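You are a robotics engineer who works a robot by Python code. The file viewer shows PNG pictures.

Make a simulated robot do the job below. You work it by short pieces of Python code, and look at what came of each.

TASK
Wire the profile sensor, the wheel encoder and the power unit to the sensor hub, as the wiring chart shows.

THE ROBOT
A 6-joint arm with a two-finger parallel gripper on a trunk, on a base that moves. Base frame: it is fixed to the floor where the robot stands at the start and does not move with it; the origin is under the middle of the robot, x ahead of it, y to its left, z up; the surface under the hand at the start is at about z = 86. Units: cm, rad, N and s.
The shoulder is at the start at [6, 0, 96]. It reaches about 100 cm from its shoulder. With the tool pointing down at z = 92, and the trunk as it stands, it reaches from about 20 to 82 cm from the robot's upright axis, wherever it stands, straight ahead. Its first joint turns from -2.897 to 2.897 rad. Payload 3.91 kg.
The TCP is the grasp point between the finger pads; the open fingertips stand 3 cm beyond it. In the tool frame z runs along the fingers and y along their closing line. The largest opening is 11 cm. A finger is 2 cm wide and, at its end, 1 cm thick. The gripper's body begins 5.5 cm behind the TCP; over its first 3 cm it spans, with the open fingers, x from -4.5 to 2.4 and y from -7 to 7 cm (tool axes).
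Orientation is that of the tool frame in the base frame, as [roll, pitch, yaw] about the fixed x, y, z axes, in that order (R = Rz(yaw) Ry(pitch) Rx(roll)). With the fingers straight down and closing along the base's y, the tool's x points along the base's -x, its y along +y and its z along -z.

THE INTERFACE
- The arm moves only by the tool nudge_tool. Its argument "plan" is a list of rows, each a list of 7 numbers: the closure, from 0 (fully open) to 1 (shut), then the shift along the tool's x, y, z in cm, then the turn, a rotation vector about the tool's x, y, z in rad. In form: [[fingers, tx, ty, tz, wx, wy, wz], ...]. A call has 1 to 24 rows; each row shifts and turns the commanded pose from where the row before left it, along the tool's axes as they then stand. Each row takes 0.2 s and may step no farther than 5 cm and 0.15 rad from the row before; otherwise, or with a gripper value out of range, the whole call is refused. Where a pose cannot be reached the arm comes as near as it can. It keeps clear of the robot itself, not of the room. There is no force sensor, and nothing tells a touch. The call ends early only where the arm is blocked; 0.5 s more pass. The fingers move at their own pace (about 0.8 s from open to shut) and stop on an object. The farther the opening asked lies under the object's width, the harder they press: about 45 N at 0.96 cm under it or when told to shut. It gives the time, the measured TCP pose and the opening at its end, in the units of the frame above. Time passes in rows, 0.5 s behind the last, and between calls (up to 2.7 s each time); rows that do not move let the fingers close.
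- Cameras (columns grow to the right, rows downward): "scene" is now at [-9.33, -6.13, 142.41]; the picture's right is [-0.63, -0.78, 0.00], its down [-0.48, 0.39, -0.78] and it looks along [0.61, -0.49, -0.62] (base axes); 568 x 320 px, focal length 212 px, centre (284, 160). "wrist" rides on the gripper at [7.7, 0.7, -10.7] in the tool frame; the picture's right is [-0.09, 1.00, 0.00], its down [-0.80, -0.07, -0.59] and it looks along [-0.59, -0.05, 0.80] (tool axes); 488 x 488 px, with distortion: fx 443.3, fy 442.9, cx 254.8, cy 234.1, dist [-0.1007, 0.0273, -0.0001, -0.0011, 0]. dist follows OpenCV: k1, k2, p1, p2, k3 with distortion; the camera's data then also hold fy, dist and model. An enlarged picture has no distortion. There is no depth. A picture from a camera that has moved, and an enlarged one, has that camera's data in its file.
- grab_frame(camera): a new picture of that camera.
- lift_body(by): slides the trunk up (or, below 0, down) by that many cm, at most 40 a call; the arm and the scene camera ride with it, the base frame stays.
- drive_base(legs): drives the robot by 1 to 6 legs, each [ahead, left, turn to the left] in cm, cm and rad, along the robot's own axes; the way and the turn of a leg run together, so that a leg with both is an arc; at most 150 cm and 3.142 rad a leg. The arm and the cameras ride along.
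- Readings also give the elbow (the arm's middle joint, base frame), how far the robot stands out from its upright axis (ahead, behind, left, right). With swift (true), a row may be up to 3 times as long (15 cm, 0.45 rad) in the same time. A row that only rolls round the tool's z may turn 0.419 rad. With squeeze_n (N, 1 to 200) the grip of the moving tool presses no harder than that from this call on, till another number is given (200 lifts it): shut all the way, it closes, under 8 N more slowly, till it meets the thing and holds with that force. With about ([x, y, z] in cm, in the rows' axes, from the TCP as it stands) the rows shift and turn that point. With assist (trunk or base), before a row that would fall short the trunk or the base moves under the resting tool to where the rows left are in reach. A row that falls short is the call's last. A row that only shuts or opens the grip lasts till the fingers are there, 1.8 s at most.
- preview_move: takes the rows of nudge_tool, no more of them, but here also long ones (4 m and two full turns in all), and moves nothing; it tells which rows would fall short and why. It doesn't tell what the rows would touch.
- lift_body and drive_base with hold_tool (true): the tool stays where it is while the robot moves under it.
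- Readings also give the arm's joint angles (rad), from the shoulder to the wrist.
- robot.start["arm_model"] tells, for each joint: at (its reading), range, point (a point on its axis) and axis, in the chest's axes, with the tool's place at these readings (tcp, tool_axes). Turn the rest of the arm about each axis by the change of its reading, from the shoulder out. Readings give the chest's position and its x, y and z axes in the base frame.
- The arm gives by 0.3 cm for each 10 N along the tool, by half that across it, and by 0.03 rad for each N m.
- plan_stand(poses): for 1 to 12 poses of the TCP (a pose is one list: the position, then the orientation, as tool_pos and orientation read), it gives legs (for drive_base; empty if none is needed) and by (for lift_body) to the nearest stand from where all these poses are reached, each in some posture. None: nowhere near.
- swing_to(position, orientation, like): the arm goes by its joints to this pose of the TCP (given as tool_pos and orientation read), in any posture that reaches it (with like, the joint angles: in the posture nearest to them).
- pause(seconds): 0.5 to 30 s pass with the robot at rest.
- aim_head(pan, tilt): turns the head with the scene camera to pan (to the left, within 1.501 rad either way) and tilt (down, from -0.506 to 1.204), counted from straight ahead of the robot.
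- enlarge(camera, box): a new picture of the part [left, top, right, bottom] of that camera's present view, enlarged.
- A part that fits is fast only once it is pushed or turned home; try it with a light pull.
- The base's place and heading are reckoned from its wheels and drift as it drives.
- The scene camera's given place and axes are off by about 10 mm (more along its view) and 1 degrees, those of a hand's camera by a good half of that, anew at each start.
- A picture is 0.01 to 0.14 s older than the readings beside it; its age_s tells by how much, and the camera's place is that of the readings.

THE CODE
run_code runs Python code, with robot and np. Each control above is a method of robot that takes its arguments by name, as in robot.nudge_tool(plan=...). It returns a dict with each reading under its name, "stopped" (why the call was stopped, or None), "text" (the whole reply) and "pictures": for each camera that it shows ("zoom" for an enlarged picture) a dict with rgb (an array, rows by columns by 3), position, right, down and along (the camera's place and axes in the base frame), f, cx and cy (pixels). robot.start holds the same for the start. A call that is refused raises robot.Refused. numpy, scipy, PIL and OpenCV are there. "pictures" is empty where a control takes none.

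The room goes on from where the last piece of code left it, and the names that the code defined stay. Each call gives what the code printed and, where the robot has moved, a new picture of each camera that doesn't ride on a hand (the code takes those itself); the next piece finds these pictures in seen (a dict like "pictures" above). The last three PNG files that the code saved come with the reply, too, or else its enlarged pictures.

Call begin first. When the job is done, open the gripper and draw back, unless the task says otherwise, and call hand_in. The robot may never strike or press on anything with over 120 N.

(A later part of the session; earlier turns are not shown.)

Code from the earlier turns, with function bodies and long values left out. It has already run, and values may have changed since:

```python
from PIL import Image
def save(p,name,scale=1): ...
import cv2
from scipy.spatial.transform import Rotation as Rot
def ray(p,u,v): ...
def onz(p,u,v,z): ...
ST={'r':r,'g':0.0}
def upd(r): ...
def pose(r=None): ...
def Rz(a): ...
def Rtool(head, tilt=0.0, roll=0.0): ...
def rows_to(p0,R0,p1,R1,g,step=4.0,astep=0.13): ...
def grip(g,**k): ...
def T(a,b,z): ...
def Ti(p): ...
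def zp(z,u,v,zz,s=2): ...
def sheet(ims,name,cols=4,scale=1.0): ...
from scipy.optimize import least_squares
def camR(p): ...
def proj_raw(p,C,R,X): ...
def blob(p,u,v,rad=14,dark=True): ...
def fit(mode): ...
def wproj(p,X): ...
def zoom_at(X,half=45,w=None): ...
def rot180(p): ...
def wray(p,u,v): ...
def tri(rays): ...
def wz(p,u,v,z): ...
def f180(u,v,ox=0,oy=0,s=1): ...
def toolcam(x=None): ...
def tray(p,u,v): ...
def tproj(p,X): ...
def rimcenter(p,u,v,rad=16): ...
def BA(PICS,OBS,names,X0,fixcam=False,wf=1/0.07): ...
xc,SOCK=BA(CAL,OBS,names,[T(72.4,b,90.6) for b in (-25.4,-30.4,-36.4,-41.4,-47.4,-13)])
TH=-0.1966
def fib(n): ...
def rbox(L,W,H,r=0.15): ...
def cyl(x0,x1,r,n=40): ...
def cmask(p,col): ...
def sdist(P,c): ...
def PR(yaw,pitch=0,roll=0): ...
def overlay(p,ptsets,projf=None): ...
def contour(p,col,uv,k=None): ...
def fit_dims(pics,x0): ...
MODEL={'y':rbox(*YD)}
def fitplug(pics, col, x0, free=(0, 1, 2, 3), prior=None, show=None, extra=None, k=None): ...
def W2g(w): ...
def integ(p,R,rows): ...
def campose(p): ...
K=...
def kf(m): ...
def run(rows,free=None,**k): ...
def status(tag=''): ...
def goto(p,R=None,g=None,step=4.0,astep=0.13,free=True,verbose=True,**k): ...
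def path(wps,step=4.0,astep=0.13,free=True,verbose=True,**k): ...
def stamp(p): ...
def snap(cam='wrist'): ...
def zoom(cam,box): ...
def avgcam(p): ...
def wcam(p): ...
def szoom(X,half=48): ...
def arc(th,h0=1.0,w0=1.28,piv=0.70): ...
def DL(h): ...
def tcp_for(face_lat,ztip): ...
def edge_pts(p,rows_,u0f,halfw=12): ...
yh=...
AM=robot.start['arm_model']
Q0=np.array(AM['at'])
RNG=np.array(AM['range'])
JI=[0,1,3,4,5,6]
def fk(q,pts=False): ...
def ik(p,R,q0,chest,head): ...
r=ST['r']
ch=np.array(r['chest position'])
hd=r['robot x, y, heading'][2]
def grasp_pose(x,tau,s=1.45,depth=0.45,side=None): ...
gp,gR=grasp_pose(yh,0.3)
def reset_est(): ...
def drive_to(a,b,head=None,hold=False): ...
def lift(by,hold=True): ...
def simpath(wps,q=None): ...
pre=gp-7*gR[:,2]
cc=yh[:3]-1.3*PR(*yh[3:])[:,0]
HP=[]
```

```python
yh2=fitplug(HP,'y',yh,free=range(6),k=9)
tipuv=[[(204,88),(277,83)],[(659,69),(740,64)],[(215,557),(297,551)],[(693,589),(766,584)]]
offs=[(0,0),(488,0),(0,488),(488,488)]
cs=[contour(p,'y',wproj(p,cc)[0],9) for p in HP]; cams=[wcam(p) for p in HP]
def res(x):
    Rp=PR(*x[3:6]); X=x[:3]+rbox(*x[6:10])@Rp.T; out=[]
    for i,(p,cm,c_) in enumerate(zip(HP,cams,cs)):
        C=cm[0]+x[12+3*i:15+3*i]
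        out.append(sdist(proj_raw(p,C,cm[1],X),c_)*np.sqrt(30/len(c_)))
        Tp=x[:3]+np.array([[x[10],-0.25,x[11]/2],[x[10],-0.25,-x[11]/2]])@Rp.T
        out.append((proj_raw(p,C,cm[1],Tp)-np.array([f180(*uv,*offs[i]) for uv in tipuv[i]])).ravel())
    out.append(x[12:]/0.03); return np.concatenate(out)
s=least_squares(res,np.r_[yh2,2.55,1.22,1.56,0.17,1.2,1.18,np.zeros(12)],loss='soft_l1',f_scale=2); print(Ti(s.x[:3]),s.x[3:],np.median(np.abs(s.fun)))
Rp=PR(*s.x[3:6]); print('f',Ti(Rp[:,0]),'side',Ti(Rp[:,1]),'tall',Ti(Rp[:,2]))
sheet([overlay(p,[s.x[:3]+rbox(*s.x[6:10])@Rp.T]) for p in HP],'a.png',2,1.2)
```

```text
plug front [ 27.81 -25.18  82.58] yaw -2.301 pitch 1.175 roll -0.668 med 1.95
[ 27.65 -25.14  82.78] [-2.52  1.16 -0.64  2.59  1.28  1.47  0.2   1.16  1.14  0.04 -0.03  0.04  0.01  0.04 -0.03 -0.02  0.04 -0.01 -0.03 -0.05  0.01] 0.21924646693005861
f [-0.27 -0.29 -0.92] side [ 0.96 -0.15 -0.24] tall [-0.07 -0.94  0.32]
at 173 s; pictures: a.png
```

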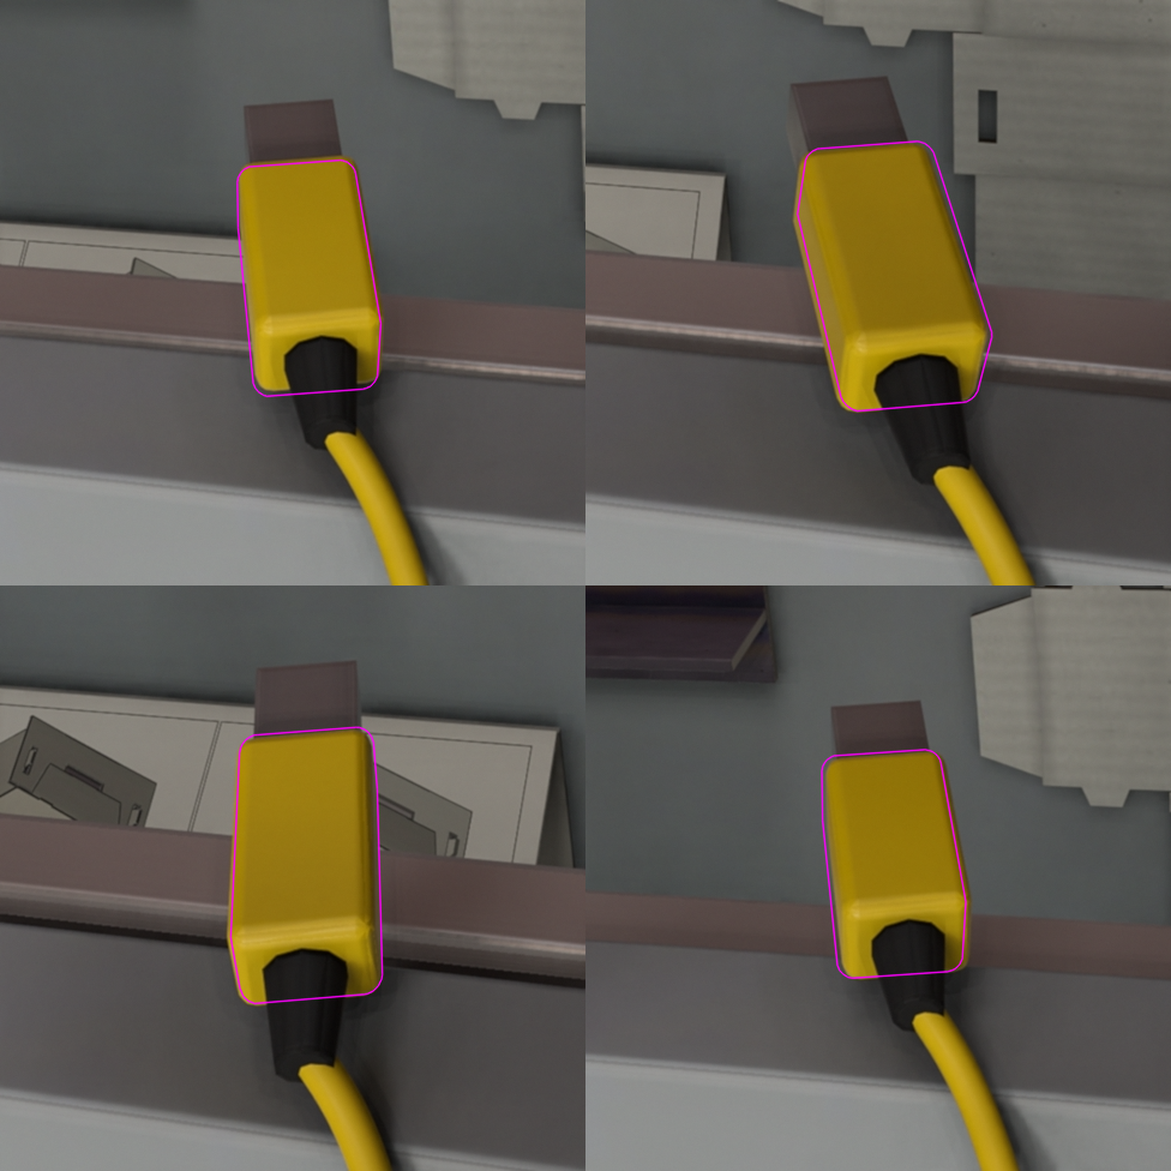

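```python
YD=(2.6,1.29,1.5); MODEL['y']=rbox(*YD,0.2)
yh2=s.x[:6].copy(); yh2[:3]+=T(0.06,0,-0.08)
gp,gR=grasp_pose(yh2,0.3,s=1.45,depth=0.5)
goto(gp-4*gR[:,2],gR,g=W2g(4.0))
goto(gp,gR,step=1.0)
w=zoom('wrist',[145,70,345,270]); Rp=PR(*yh2[3:])
sheet([overlay(w,[yh2[:3]+MODEL['y']@Rp.T])],'a.png',1,1.5)
```

```text
est [ 22.7  -23.21  87.38] meas-est [-0.07 -0.09 -0.04] a [ 2. -1. -0.] w 3.93 q [1.68, 0.38, 0.0, 1.57, 1.16, 0.51, 1.36]
 est [ 26.02 -24.1   85.41] meas-est [-0.09 -0.    0.01] a [ 1.  1. -0.] w 3.93 q [1.64, 0.46, 0.0, 1.51, 1.19, 0.47, 1.34]
at 176 s; pictures: scene, a.png
```

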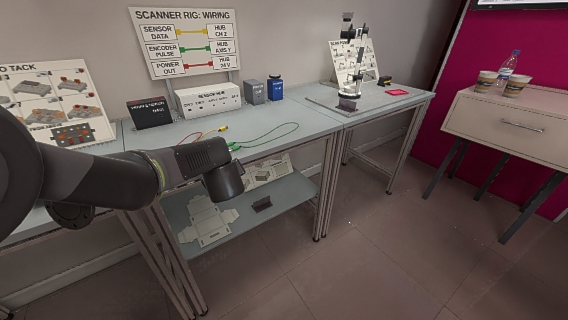

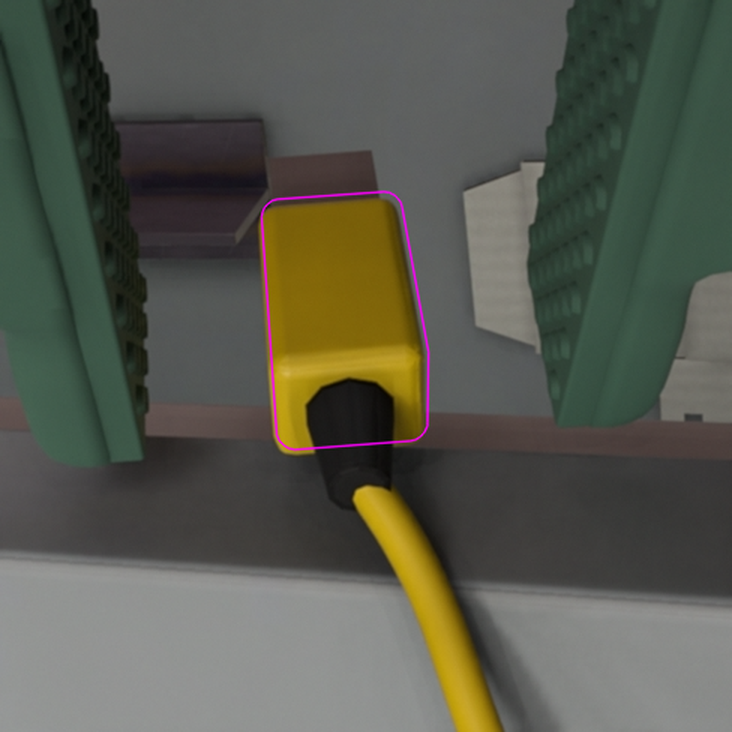

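```python
grip(W2g(2.2),squeeze_n=200); grip(1.0,squeeze_n=12); run([[1,0,0,0,0,0,0]]*2); print(ST['r']['grip_width']); grip(1.0,squeeze_n=200); run([[1,0,0,0,0,0,0]]*2); print(ST['r']['grip_width'])
H1=zoom('wrist',[185,100,305,220])
# plug frame in tool: columns forward, side, tall
def inhand(p,col,pos0,R0,free=range(6),prior=None,k=9,tips=None):
    M=MODEL[col]; c_=contour(p,col[0],tproj(p,pos0+R0@M.mean(0))[0],k); free=list(free)
    def full(y): x=np.zeros(6); x[free]=y; return pos0+x[:3],Rot.from_rotvec(x[3:]).as_matrix()@R0,x
    def res(y):
        P,R,x=full(y); out=[sdist(tproj(p,P+M@R.T),c_)*np.sqrt(40/len(c_))*1800/p['f']]
        if tips is not None: out.append((tproj(p,P+np.array([t[0] for t in tips])@R.T)-np.array([t[1] for t in tips])).ravel()*1800/p['f'])
        if prior is not None: out.append(x/np.array(prior))
        return np.concatenate(out)
    s=least_squares(res,np.zeros(len(free)),loss='soft_l1',f_scale=2.0); P,R,x=full(s.x)
    print('in hand',P,'f',np.round(R[:,0],3).tolist(),'tilt',round(np.arctan2(R[2,0],-R[0,0]),3),'d',np.round(x,3).tolist(),'med',round(np.median(np.abs(s.fun)),2)); return P,R
Ph=K['R'].T@(yh2[:3]-K['p']); Rh=K['R'].T@PR(*yh2[3:]); print(Ph,Rh)
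Ph,Rh=inhand(H1,'y',Ph,Rh,prior=[.1,.1,.1,.03,.05,.03])
sheet([overlay(H1,[Ph+MODEL['y']@Rh.T],tproj),rot180(H1)],'a.png',2,1.5)
```

```text
width 2.14
width 1.49
1.49
width 1.36
1.36
[-1.52  0.01  2.96] [[-0.96  0.3   0.  ]
 [ 0.    0.    1.  ]
 [ 0.3   0.96 -0.  ]]
in hand [-1.51  0.01  3.16] f [-0.955, -0.003, 0.298] tilt 0.303 d [0.008, -0.001, 0.197, 0.017, 0.002, -0.002] med 0.47
at 180 s; pictures: scene, a.png
```

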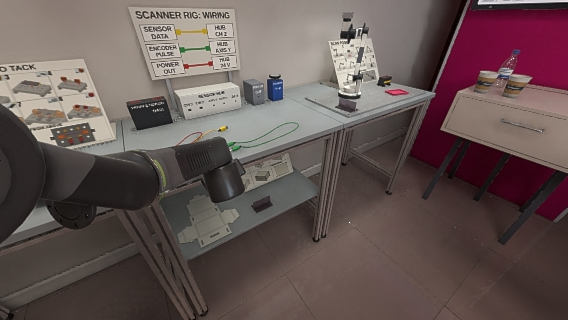

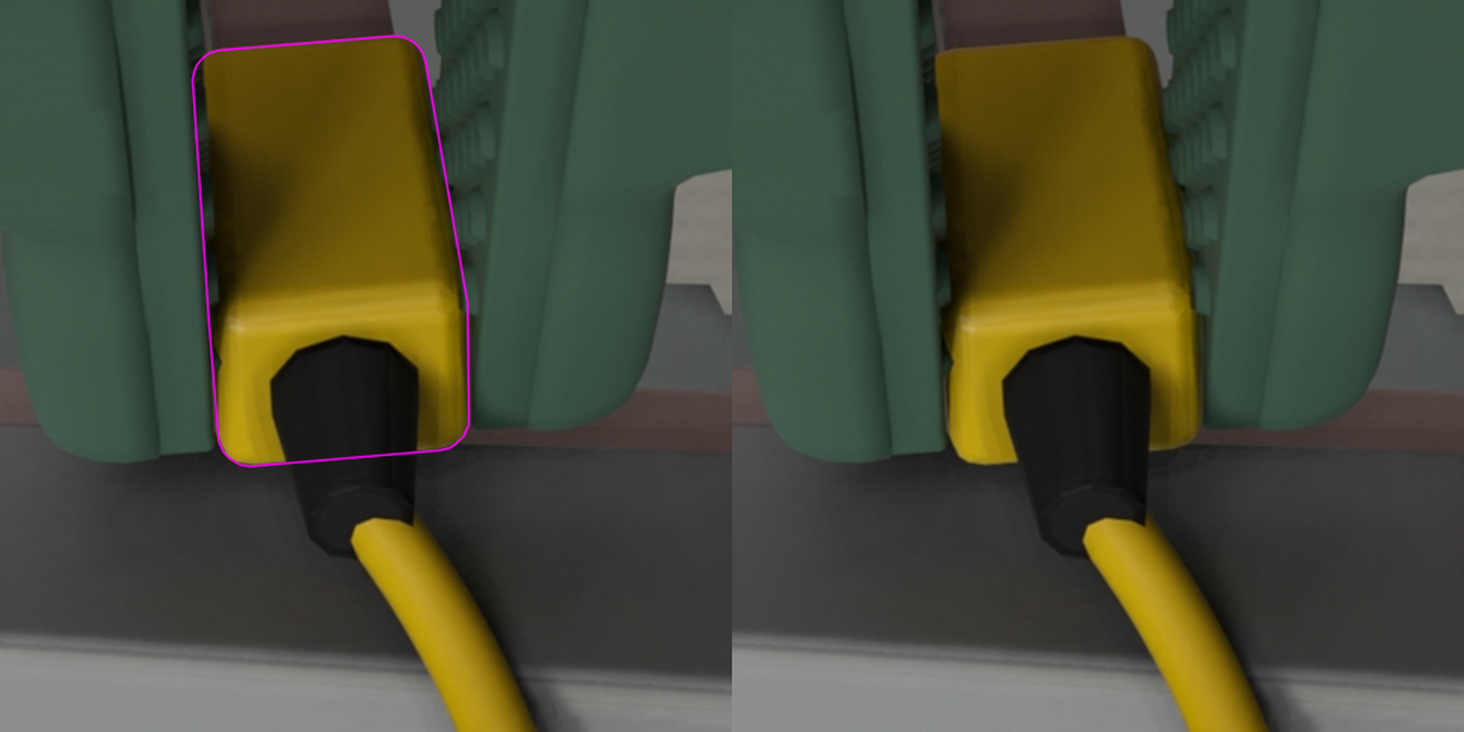

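```python
def tipto(tip,R): return (np.array(tip)-3*R[:,2],R)
def slerp(R0,R1,t): return R0@Rot.from_rotvec(t*Rot.from_matrix(R0.T@R1).as_rotvec()).as_matrix()
Rv=Rtool(TH-2.6,0.0); R0=K['R'].copy()
wps=[tipto(T(28.0,-24.5,87.5),slerp(R0,Rv,0.3)),tipto(T(29.5,-24,90.5),slerp(R0,Rv,0.7)),tipto(T(32,-24,91.5),Rv),tipto(T(40,-26,92),Rtool(TH-1.7,0.15))]
simpath(wps)
```

```text
q [1.55 0.44 0.   1.34 0.48 0.74 1.95] margin 1.05 min|q5| 0.51 max step 0.33
 q [1.45 0.58 0.   0.97 0.15 1.31 2.12] margin 0.69 min|q5| 0.51 max step 0.33
 q [ 1.37  0.81  0.    0.56 -0.    1.77  2.09] margin 0.23 min|q5| 0.51 max step 0.33
 q [ 1.3   1.1   0.    0.02 -0.16  1.97  1.2 ] margin -0.01 min|q5| 0.51 max step 0.33
at 180 s; pictures: none, as the robot has not moved
```

```python
path(wps[:2],step=1.5,astep=0.08)
lift(12)
path(wps[2:3],step=1.5,astep=0.08)
save(szoom(T(42,-20,87),70),'a.png',1.5)
drive_to(-3,-18,hold=True)
upd(robot.aim_head(pan=-1.2,tilt=0.75))
path([tipto(T(40,-26,92),Rtool(TH-1.7,0.15))],step=2,astep=0.1)
H2=zoom('wrist',[185,100,305,220]); inhand(H2,'y',Ph,Rh,prior=[.1,.1,.1,.03,.05,.03])
save(szoom(T(48,-20,87),80),'b.png',2)
```

```text
est [ 28.62 -24.01  93.3 ] meas-est [ 0.02 -0.04 -0.02] a [-2. -0.  2.] w 1.36 q [1.45, 0.58, 0.0, 0.97, 0.14, 1.31, 2.12]
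chest [-22.34, 12.83, 90.86] None
 est [ 28.59 -23.9   93.26] meas-est [0. 0. 0.] a [0. 0. 0.] w 1.36 q [1.45, 0.65, 0.0, 1.18, 0.16, 1.03, 2.07]
 est [ 31.89 -24.04  94.56] meas-est [-0.05 -0.02  0.03] a [-0.  2. -1.] w 1.36 q [1.38, 0.83, 0.0, 0.84, 0.0, 1.48, 2.09]
base [ -3.18 -18.     0.  ] 0.669 stopped None
 est [ 31.6  -23.97  94.62] meas-est [0. 0. 0.] a [0. 0. 0.] w 1.36 q [1.0, 0.14, 0.0, 1.85, 0.0, 1.16, 2.47]
 est [ 39.97 -25.49  95.  ] meas-est [-0.03  0.02  0.01] a [-1. -2.  1.] w 1.36 q [0.93, 0.32, 0.0, 1.67, -0.17, 1.17, 1.7]
in hand [-1.58 -0.01  3.31] f [-0.951, -0.009, 0.309] tilt 0.314 d [-0.074, -0.023, 0.145, -0.006, 0.011, 0.008] med 0.46
at 197 s; pictures: scene, a.png, b.png
```

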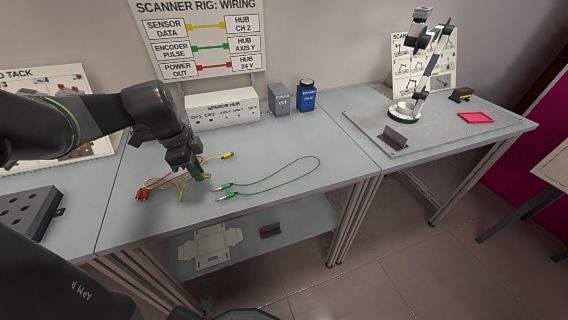

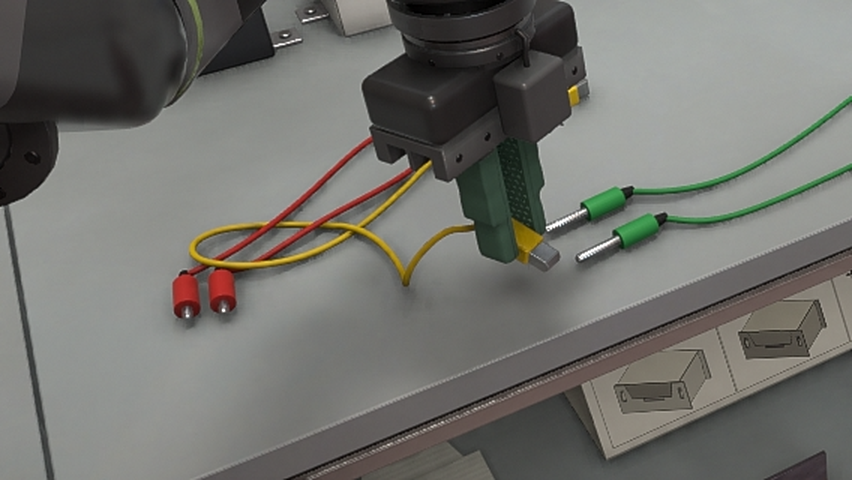

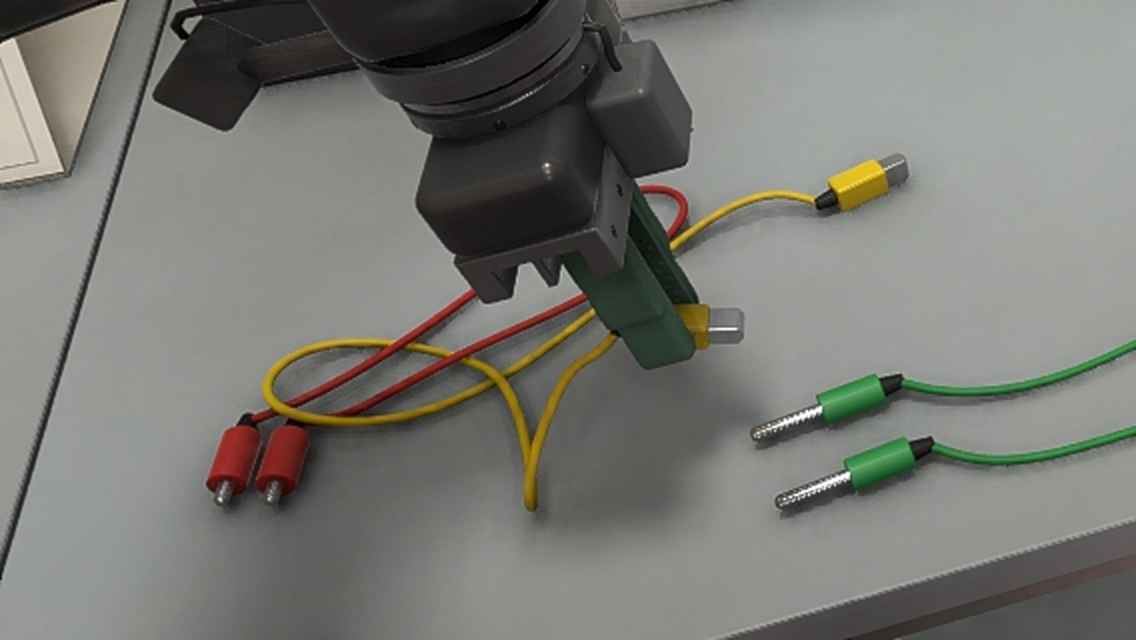

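```python
path([tipto(T(47,-31,90.5),Rtool(TH-1.5,0.25)),tipto(T(56,-31,89.5),Rtool(TH-1.1,0.3))],step=2,astep=0.1)
save(szoom(T(52,-20,87),80),'a.png',1.7)
path([tipto(T(62,-25,89.5),Rtool(TH-0.6,0.3)),tipto(T(64,-15,90.3),Rtool(TH,0.3))],step=2,astep=0.1)
save(szoom(T(56,-18,87),80),'b.png',1.7); w=snap(); sheet([rot180(w)],'c.png',1,1.5)
```

```text
est [ 55.72 -30.38  92.24] meas-est [ 0.04 -0.06 -0.04] a [-1.  2. -1.] w 1.36 q [0.97, 0.62, 0.0, 1.34, -0.3, 1.03, 1.13]
 est [ 62.96 -15.02  93.25] meas-est [-0.05 -0.01  0.03] a [4. 2. 2.] w 1.41 q [0.78, 0.66, 0.0, 1.19, -0.03, 0.99, 0.09]
at 203 s; pictures: scene, a.png, b.png, c.png
```

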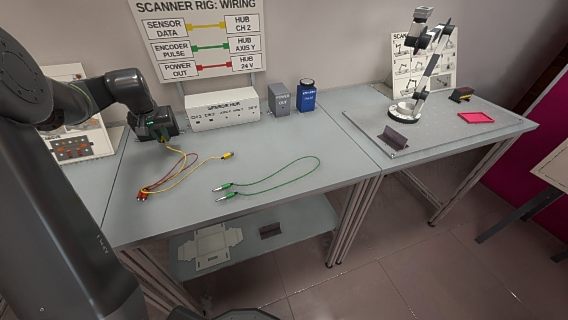

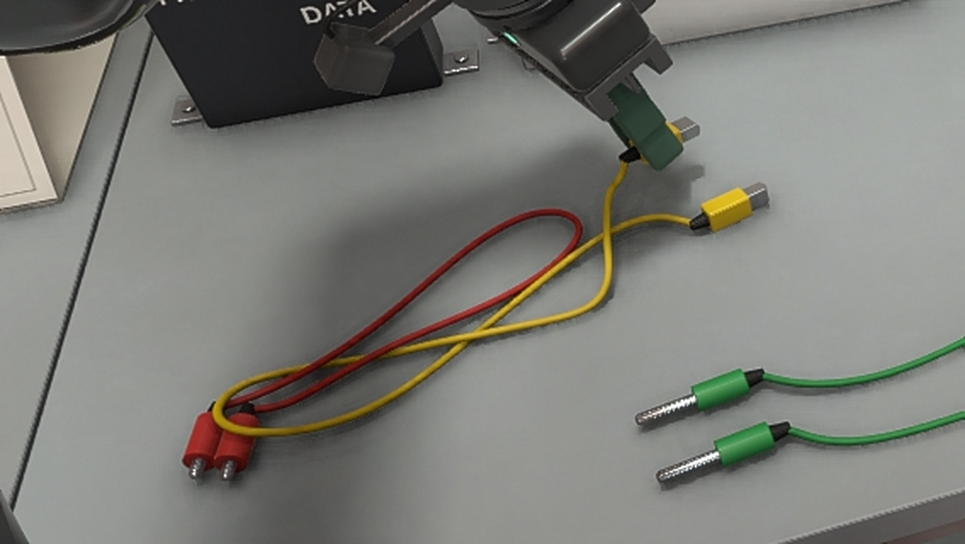

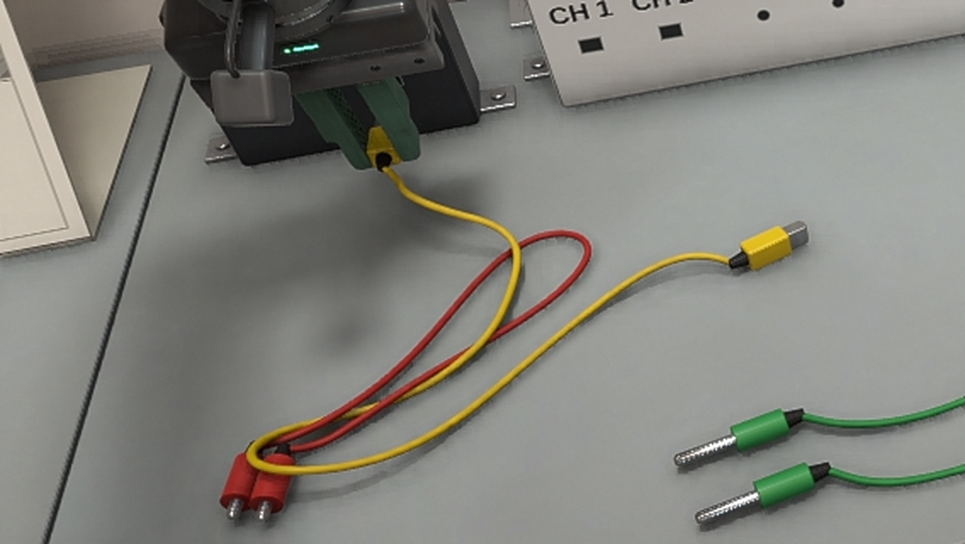

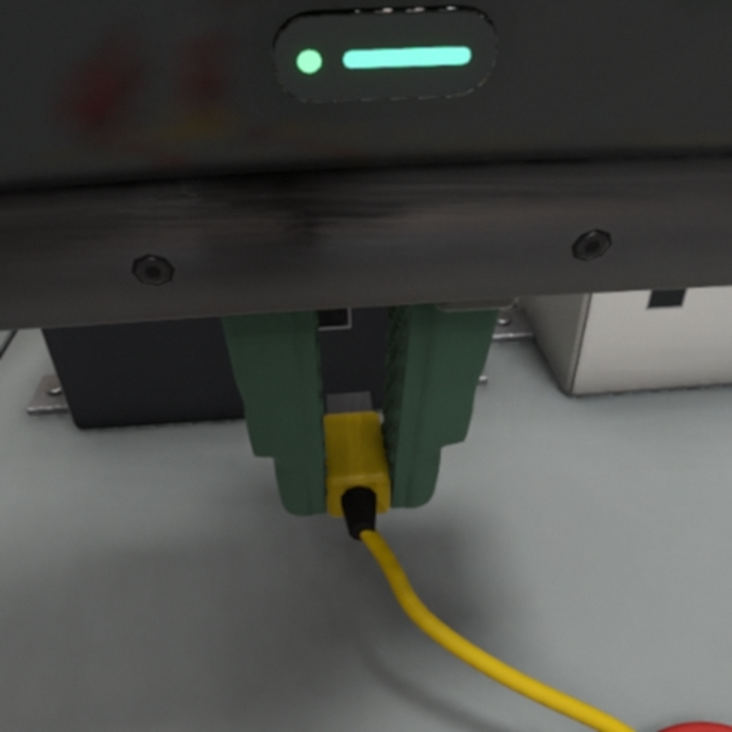

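```python
LP=[]
for a,b,z,t in [(66,-19.5,92.5,0.3),(68,-19,91,0.3),(67,-22.5,93,0.35),(68,-10.5,91.5,0.3),(65,-9.5,93,0.45)]:
    goto(*tipto(T(a,b,z),Rtool(TH,t)),step=2.5); LP.append(snap())
sheet([overlay(p,[SOCK['d'][None],SOCK['c1'][None],SOCK['c2'][None]])[170:420] for p in LP],'a.png',2,1.5)
```

```text
est [ 65.1  -19.54  95.38] meas-est [-0.02 -0.04  0.02] a [5. 1. 1.] w 1.41 q [0.86, 0.7, 0.0, 1.07, 0.0, 1.08, 0.0]
 est [ 67.12 -18.98  93.85] meas-est [ 0.01  0.05 -0.04] a [ 0. -3.  2.] w 1.41 q [0.85, 0.75, 0.0, 1.02, -0.0, 1.06, 0.02]
 est [ 65.97 -22.5   95.88] meas-est [-0.   0.   0.1] a [ 0. -2. -3.] w 1.41 q [0.91, 0.7, 0.0, 1.06, 0.02, 1.03, -0.05]
 est [ 67.17 -10.38  94.26] meas-est [ 0.02  0.06 -0.05] a [ 2. -3. -3.] w 1.38 q [0.71, 0.75, 0.0, 1.03, -0.05, 1.07, 0.18]
 est [63.68 -9.57 95.76] meas-est [-0.01 -0.07  0.05] a [-2. -0.  2.] w 1.38 q [0.67, 0.61, 0.0, 1.26, -0.11, 0.83, 0.25]
at 208 s; pictures: scene, a.png
```

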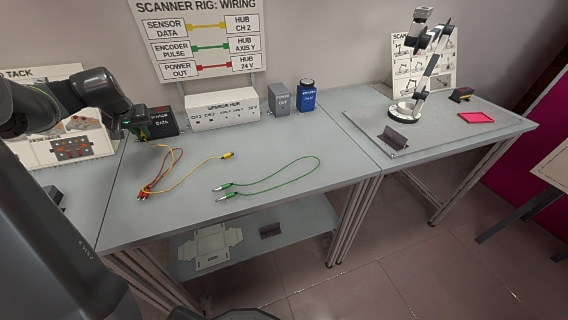

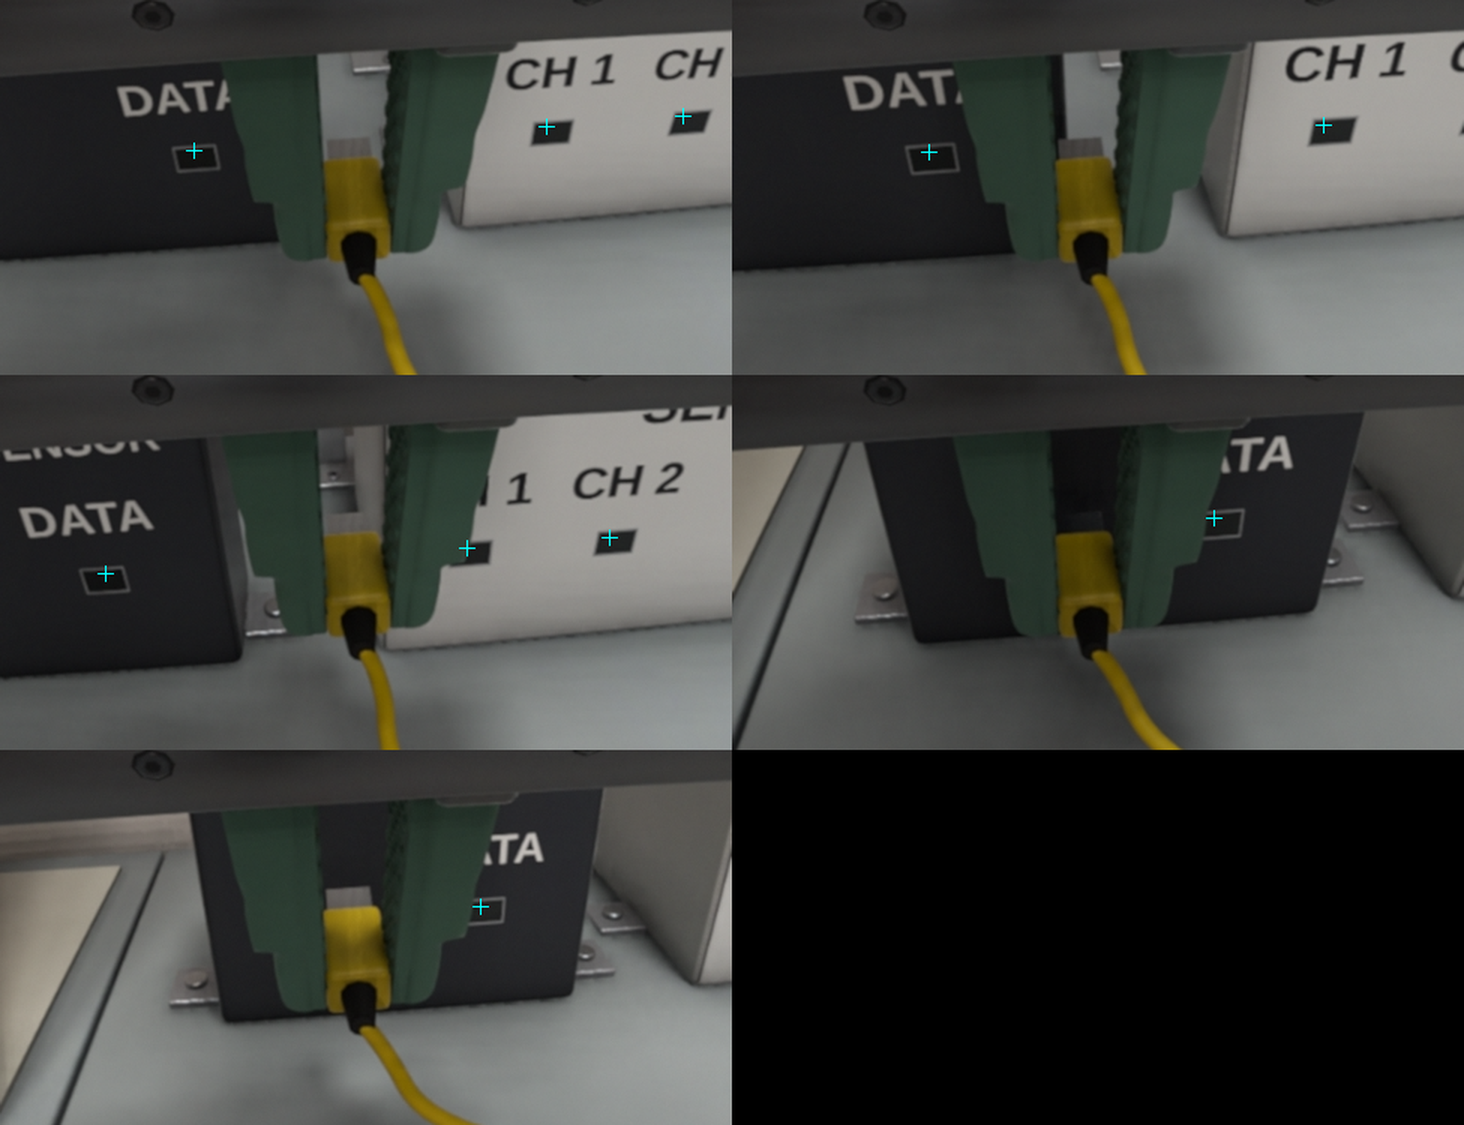

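```python
SOCK0={k:v.copy() for k,v in SOCK.items()}
for k in SOCK0: q=Ti(SOCK0[k]); SOCK0[k]=T(71.84,q[1],90.5)
def reloc(pics,which,ref):
    obs=[]
    for i,ns in which.items():
        for n in ns:
            u,v=wproj(pics[i],SOCK[n])[0]
            for it in range(2):
                u,v=rimcenter(pics[i],u,v,22) if n in('d',) else blob(pics[i],u,v,rad=24 if n in('c1','c2') else 14)
            obs.append((i,n,np.array([u,v])))
    vs=sorted(which); cams={i:wcam(pics[i]) for i in vs}; O=SOCK0[ref]
    def P(x,n): return O+x[:3]+Rz(x[3])@(SOCK0[n]-O)
    def res(x):
        out=[]
        for i,n,uv in obs:
            j=vs.index(i); out.append((proj_raw(pics[i],cams[i][0]+x[4+3*j:7+3*j],cams[i][1],P(x,n))[0]-uv)/0.25)
        return np.concatenate(out+[x[4:]/0.04,[x[2]/0.1,x[3]/0.01]])
    s=least_squares(res,np.zeros(4+3*len(vs))); x=s.x
    print('shift',Ti(x[:3]),'yaw',round(x[3],4),'res px',s.fun[:2*len(obs)]*0.25,'sd',np.sqrt(np.diag(np.linalg.inv(s.jac.T@s.jac)))[:3])
    for n in SOCK0: SOCK[n]=P(x,n)
    return TH+x[3]
HN=reloc(LP,{0:['d','c1','c2'],1:['d','c1'],2:['d','c2']},'d'); print(Ti(SOCK['d']))
H3=zoom('wrist',[195,125,305,235]); sheet([rot180(H3)],'a.png',1,2)
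```

```text
shift [-0.31 -0.09 -0.01] yaw -0.0009 res px [ 0.01 -0.   -0.08  0.06  0.05 -0.01 -0.02 -0.08  0.11  0.07  0.02  0.05 -0.1  -0.08] sd [0.03 0.02 0.02]
[ 71.53 -14.66  90.49]
at 208 s; pictures: a.png
```

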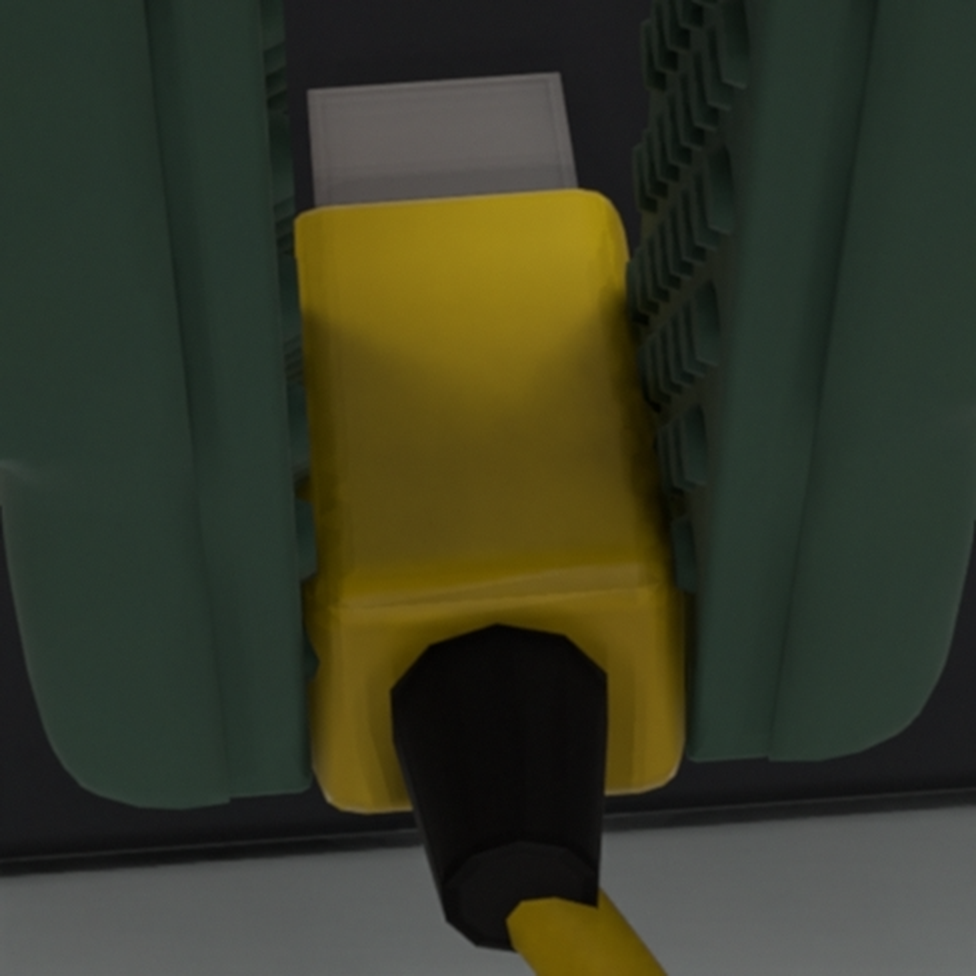

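```python
tc=[f180(307,90,0,0,2),f180(560,72,0,0,2)]
(o,d1),(_,d2)=[tray(H3,*t) for t in tc]
for Wd in (1.13,1.15,1.17):
    # both corners at equal x,z, apart by Wd along y
    t1=1/np.hypot(d1[0],d1[2]); t2=1/np.hypot(d2[0],d2[2]); L=Wd/abs(d1[1]*t1-d2[1]*t2)
    print(Wd,o+d1*t1*L,o+d2*t2*L)
for P in ([-1.52,0.01,2.96],[-1.51,0.01,3.16],[-1.58,0,3.31]):
    print(P,np.array(P)+Rh@[1.03,-0.4,0])
P_,R_=inhand(H3,'y',np.array([-1.52,0.01,2.96]),Rh,prior=[.1,.1,.1,.03,.05,.03],tips=[((1.03,-0.4,0.57),tc[0]),((1.03,-0.4,-0.57),tc[1])])
sheet([overlay(H3,[P_+MODEL['y']@R_.T,P_+np.array([(1.03,-0.4,0.57),(1.03,-0.4,-0.57)])@R_.T],tproj)],'a.png',1,2)
```

```text
1.13 [-2.17  0.59  2.49] [-2.17 -0.54  2.49]
1.15 [-2.35  0.59  2.74] [-2.35 -0.56  2.74]
1.17 [-2.53  0.59  2.99] [-2.53 -0.58  2.99]
[-1.52, 0.01, 2.96] [-2.62  0.01  2.89]
[-1.51, 0.01, 3.16] [-2.61  0.01  3.09]
[-1.58, 0, 3.31] [-2.68  0.    3.24]
in hand [-1.48 -0.02  3.15] f [-0.95, -0.014, 0.312] tilt 0.317 d [0.043, -0.026, 0.187, -0.0, 0.015, 0.012] med 0.53
at 208 s; pictures: a.png
```

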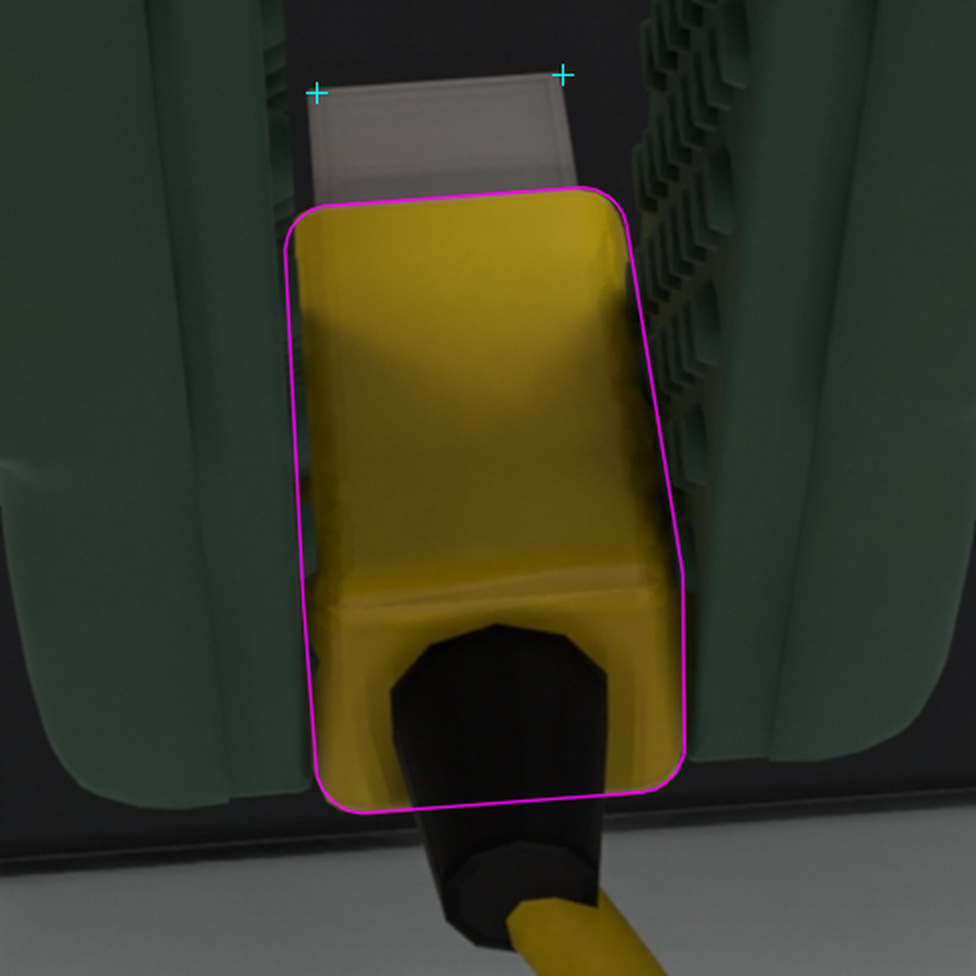

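```python
Et=np.array([-2.53,0.005,2.99]); TAU=0.31
NF=lambda: np.array([np.cos(HN),np.sin(HN),0]); LB=lambda: np.array([-np.sin(HN),np.cos(HN),0])
def ins_pose(sock,d,db=0,dz=0):
    R=Rtool(HN,TAU); return SOCK[sock]+d*NF()+db*LB()+[0,0,EZ+dz]-R@Et,R
EZ=0.4
def rect(sock,w_=1.24,h_=0.86): return np.array([SOCK[sock]+sx*w_/2*LB()+[0,0,sz*h_/2] for sx,sz in [(1,1),(-1,1),(-1,-1),(1,-1)]])
BOX=[205,180,295,270]
goto(*ins_pose('d',-3.0),step=2)
ims=[]
for d in (-1.5,-0.7):
    goto(*ins_pose('d',d),step=0.7); w=zoom('wrist',BOX); ims+= [rot180(w),overlay(w,[rect('d')])]
sheet(ims,'a.png',2,1.3)
```

```text
est [ 65.18 -14.67  93.02] meas-est [-0.02 -0.01  0.04] a [-1.  1. -2.] w 1.38 q [0.78, 0.71, 0.0, 1.13, -0.03, 0.99, 0.1]
 est [ 66.73 -14.7   92.92] meas-est [ 0.04 -0.06 -0.08] a [-1.  1. -4.] w 1.38 q [0.78, 0.74, 0.0, 1.07, -0.03, 1.02, 0.1]
 est [ 67.52 -14.62  93.  ] meas-est [0.04 0.1  0.08] a [ 0. -1. -1.] w 1.38 q [0.78, 0.76, 0.0, 1.04, -0.03, 1.03, 0.1]
at 211 s; pictures: scene, a.png
```

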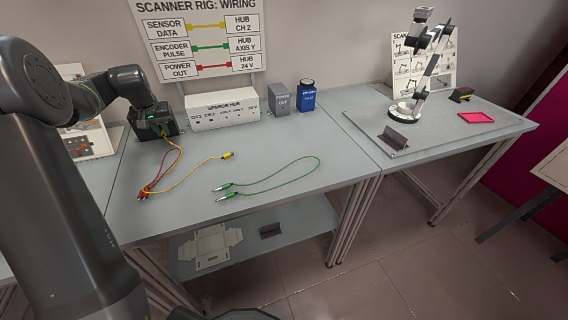

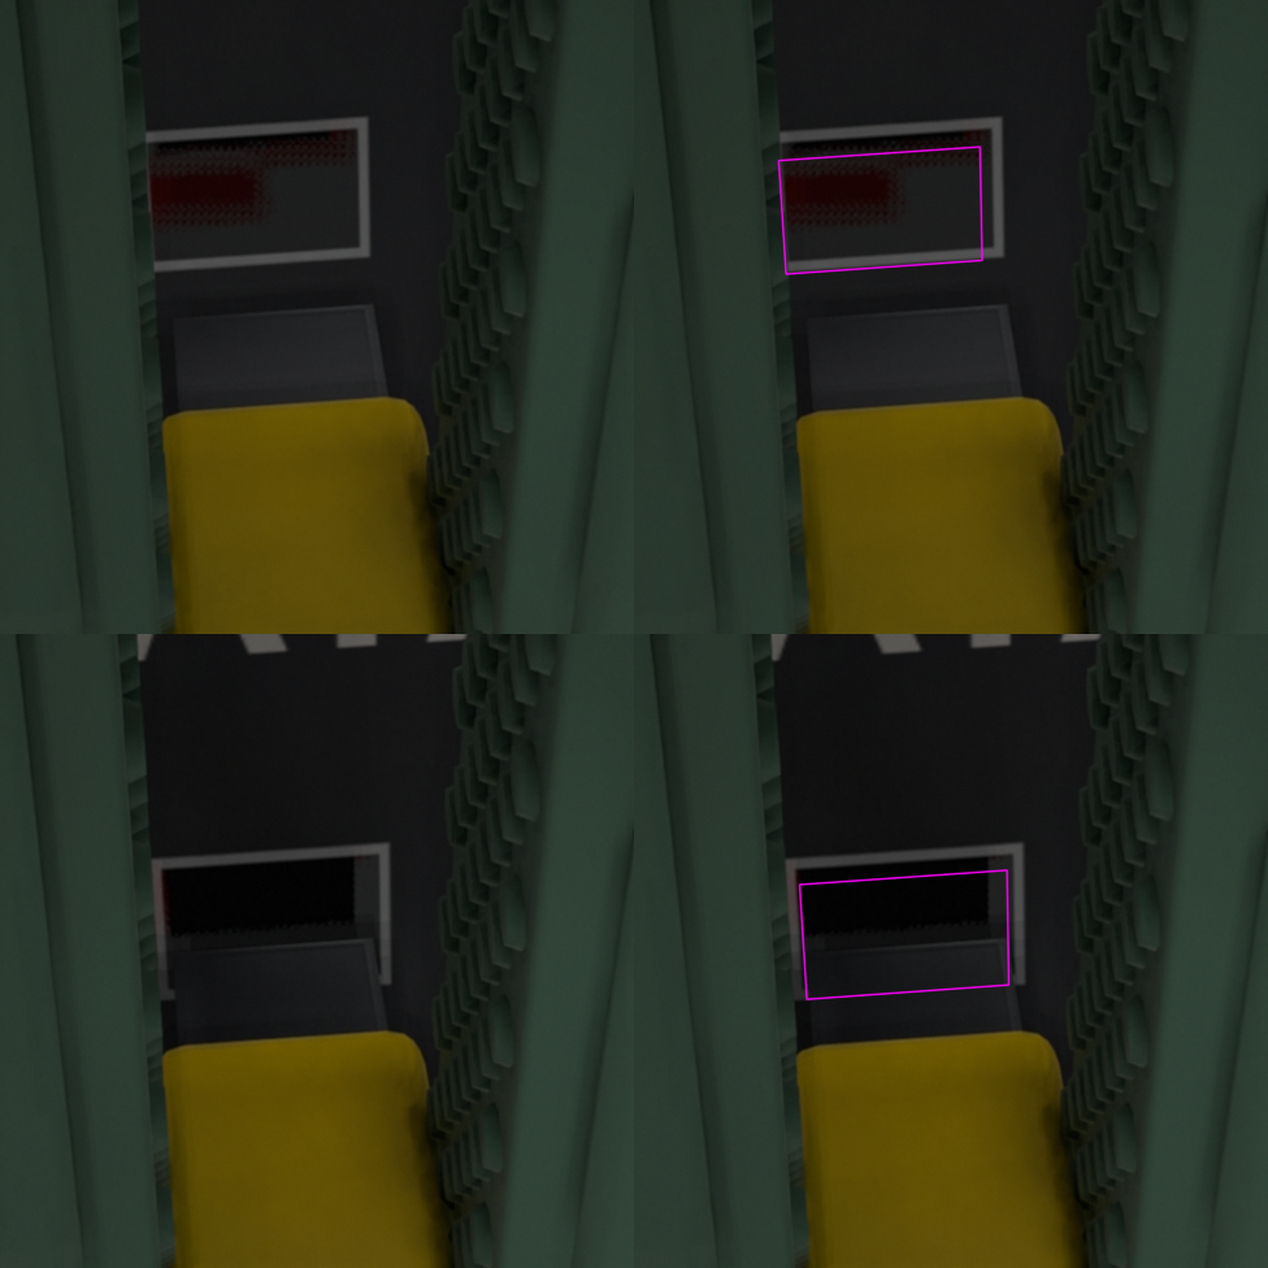

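```python
def rectify(p,sock,R=1.2,res_=0.005):
    n=int(2*R/res_)+1; g=np.linspace(-R,R,n); Bq,Zq=np.meshgrid(-g,-g)
    X=SOCK[sock]+Bq.reshape(-1,1)*LB()+Zq.reshape(-1,1)*np.array([0,0,1.])
    uv=wproj(p,X).astype(np.float32).reshape(n,n,2)
    return cv2.remap(p['rgb'],uv[...,0],uv[...,1],cv2.INTER_LINEAR),g
def onface(p,sock,Xtool):
    C,_=wcam(p); X=p['tp']+p['tR']@Xtool; d=X-C; t=((SOCK[sock]-C)@NF())/(d@NF()); Y=C+t*d-SOCK[sock]
    return np.array([Y@LB(),Y[2]])
def meas_rect(p,sock,hw=0.64,hh=0.45):
    I,g=rectify(p,sock); G=cv2.GaussianBlur(I.astype(float).min(2),(0,0),1.5)
    def edge(prof,c0,sg):
        d=np.gradient(prof)*sg; m=np.abs(g-c0)<0.22; k=np.argmax(np.where(m,d,-1e9)); return g[k]
    top=edge(G[:,np.abs(g)<0.4].mean(1),-hh,-1)
    rows_=(g>top+0.03)&(g<top+0.12); pr=G[rows_].mean(0)
    l=edge(pr,-hw,-1); r_=edge(pr,hw,1)
    return -(l+r_)/2,-top,r_-l
def look(sock,tag=''):
    w=zoom('wrist',BOX); b,top,wd=meas_rect(w,sock); e=onface(w,sock,Et); X=w['tp']+w['tR']@Et-SOCK[sock]
    print(tag,'E est (d,b,z)',np.round([X@NF(),X@LB(),X[2]],3),'| socket seen b %.3f top %.3f w %.3f'%(b,top,wd),'| E on face',np.round(e,3),'| defl',Ti(w['defl']))
    return w
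np.set_printoptions(precision=3)
w=look('d'); I,g=rectify(w,'d'); Image.fromarray(np.clip(I*2.0,0,255).astype(np.uint8)).save('a.png')
```

```text
E est (d,b,z) [-0.697  0.027  0.44 ] | socket seen b -0.010 top 0.545 w 1.300 | E on face [-0.01  -0.077] | defl [0.001 0.041 0.051]
at 211 s; pictures: a.png
```

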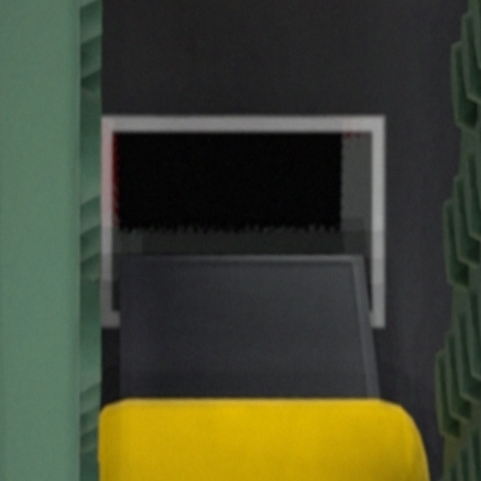

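```python
def stamp(p):
    p2,R2=campose(p); p1,R1=pose()
    if K['fresh'] and K['free'] and np.linalg.norm(p2-K['p'])<0.5: kf(p2); K['fresh']=False
    p['tp']=K['p'].copy(); p['tR']=Rot.from_matrix([R1,R2]).mean().as_matrix(); p['filt']=True; p['defl']=(p1+p2)/2-K['p']; return p
def nudge(dn=0,db=0,dz=0,step=0.15):
    return goto(K['p']+dn*NF()+db*LB()+[0,0,dz],step=step,free=False,verbose=False)
ims=[]
nudge(0.3,-0.037,0.02); ims.append(look('d'))
for i in range(3):
    nudge(0.15); ims.append(look('d'))
sheet([np.clip(rot180(p)*1.6,0,255).astype(np.uint8) for p in ims],'a.png',2,1.2)
```

```text
E est (d,b,z) [-0.4   -0.011  0.455] | socket seen b -0.063 top 0.590 w 1.295 | E on face [-0.033  0.157] | defl [-0.021  0.032 -0.104]
 E est (d,b,z) [-0.251 -0.01   0.453] | socket seen b -0.065 top 0.535 w 1.300 | E on face [-0.024  0.266] | defl [ 0.023  0.058 -0.066]
 E est (d,b,z) [-0.101 -0.014  0.452] | socket seen b -0.075 top 0.565 w 1.300 | E on face [-0.02   0.377] | defl [ 0.024  0.113 -0.073]
 E est (d,b,z) [ 0.049 -0.019  0.452] | socket seen b -0.053 top 0.490 w 1.295 | E on face [-0.016  0.489] | defl [-0.01   0.074  0.008]
at 213 s; pictures: scene, a.png
```

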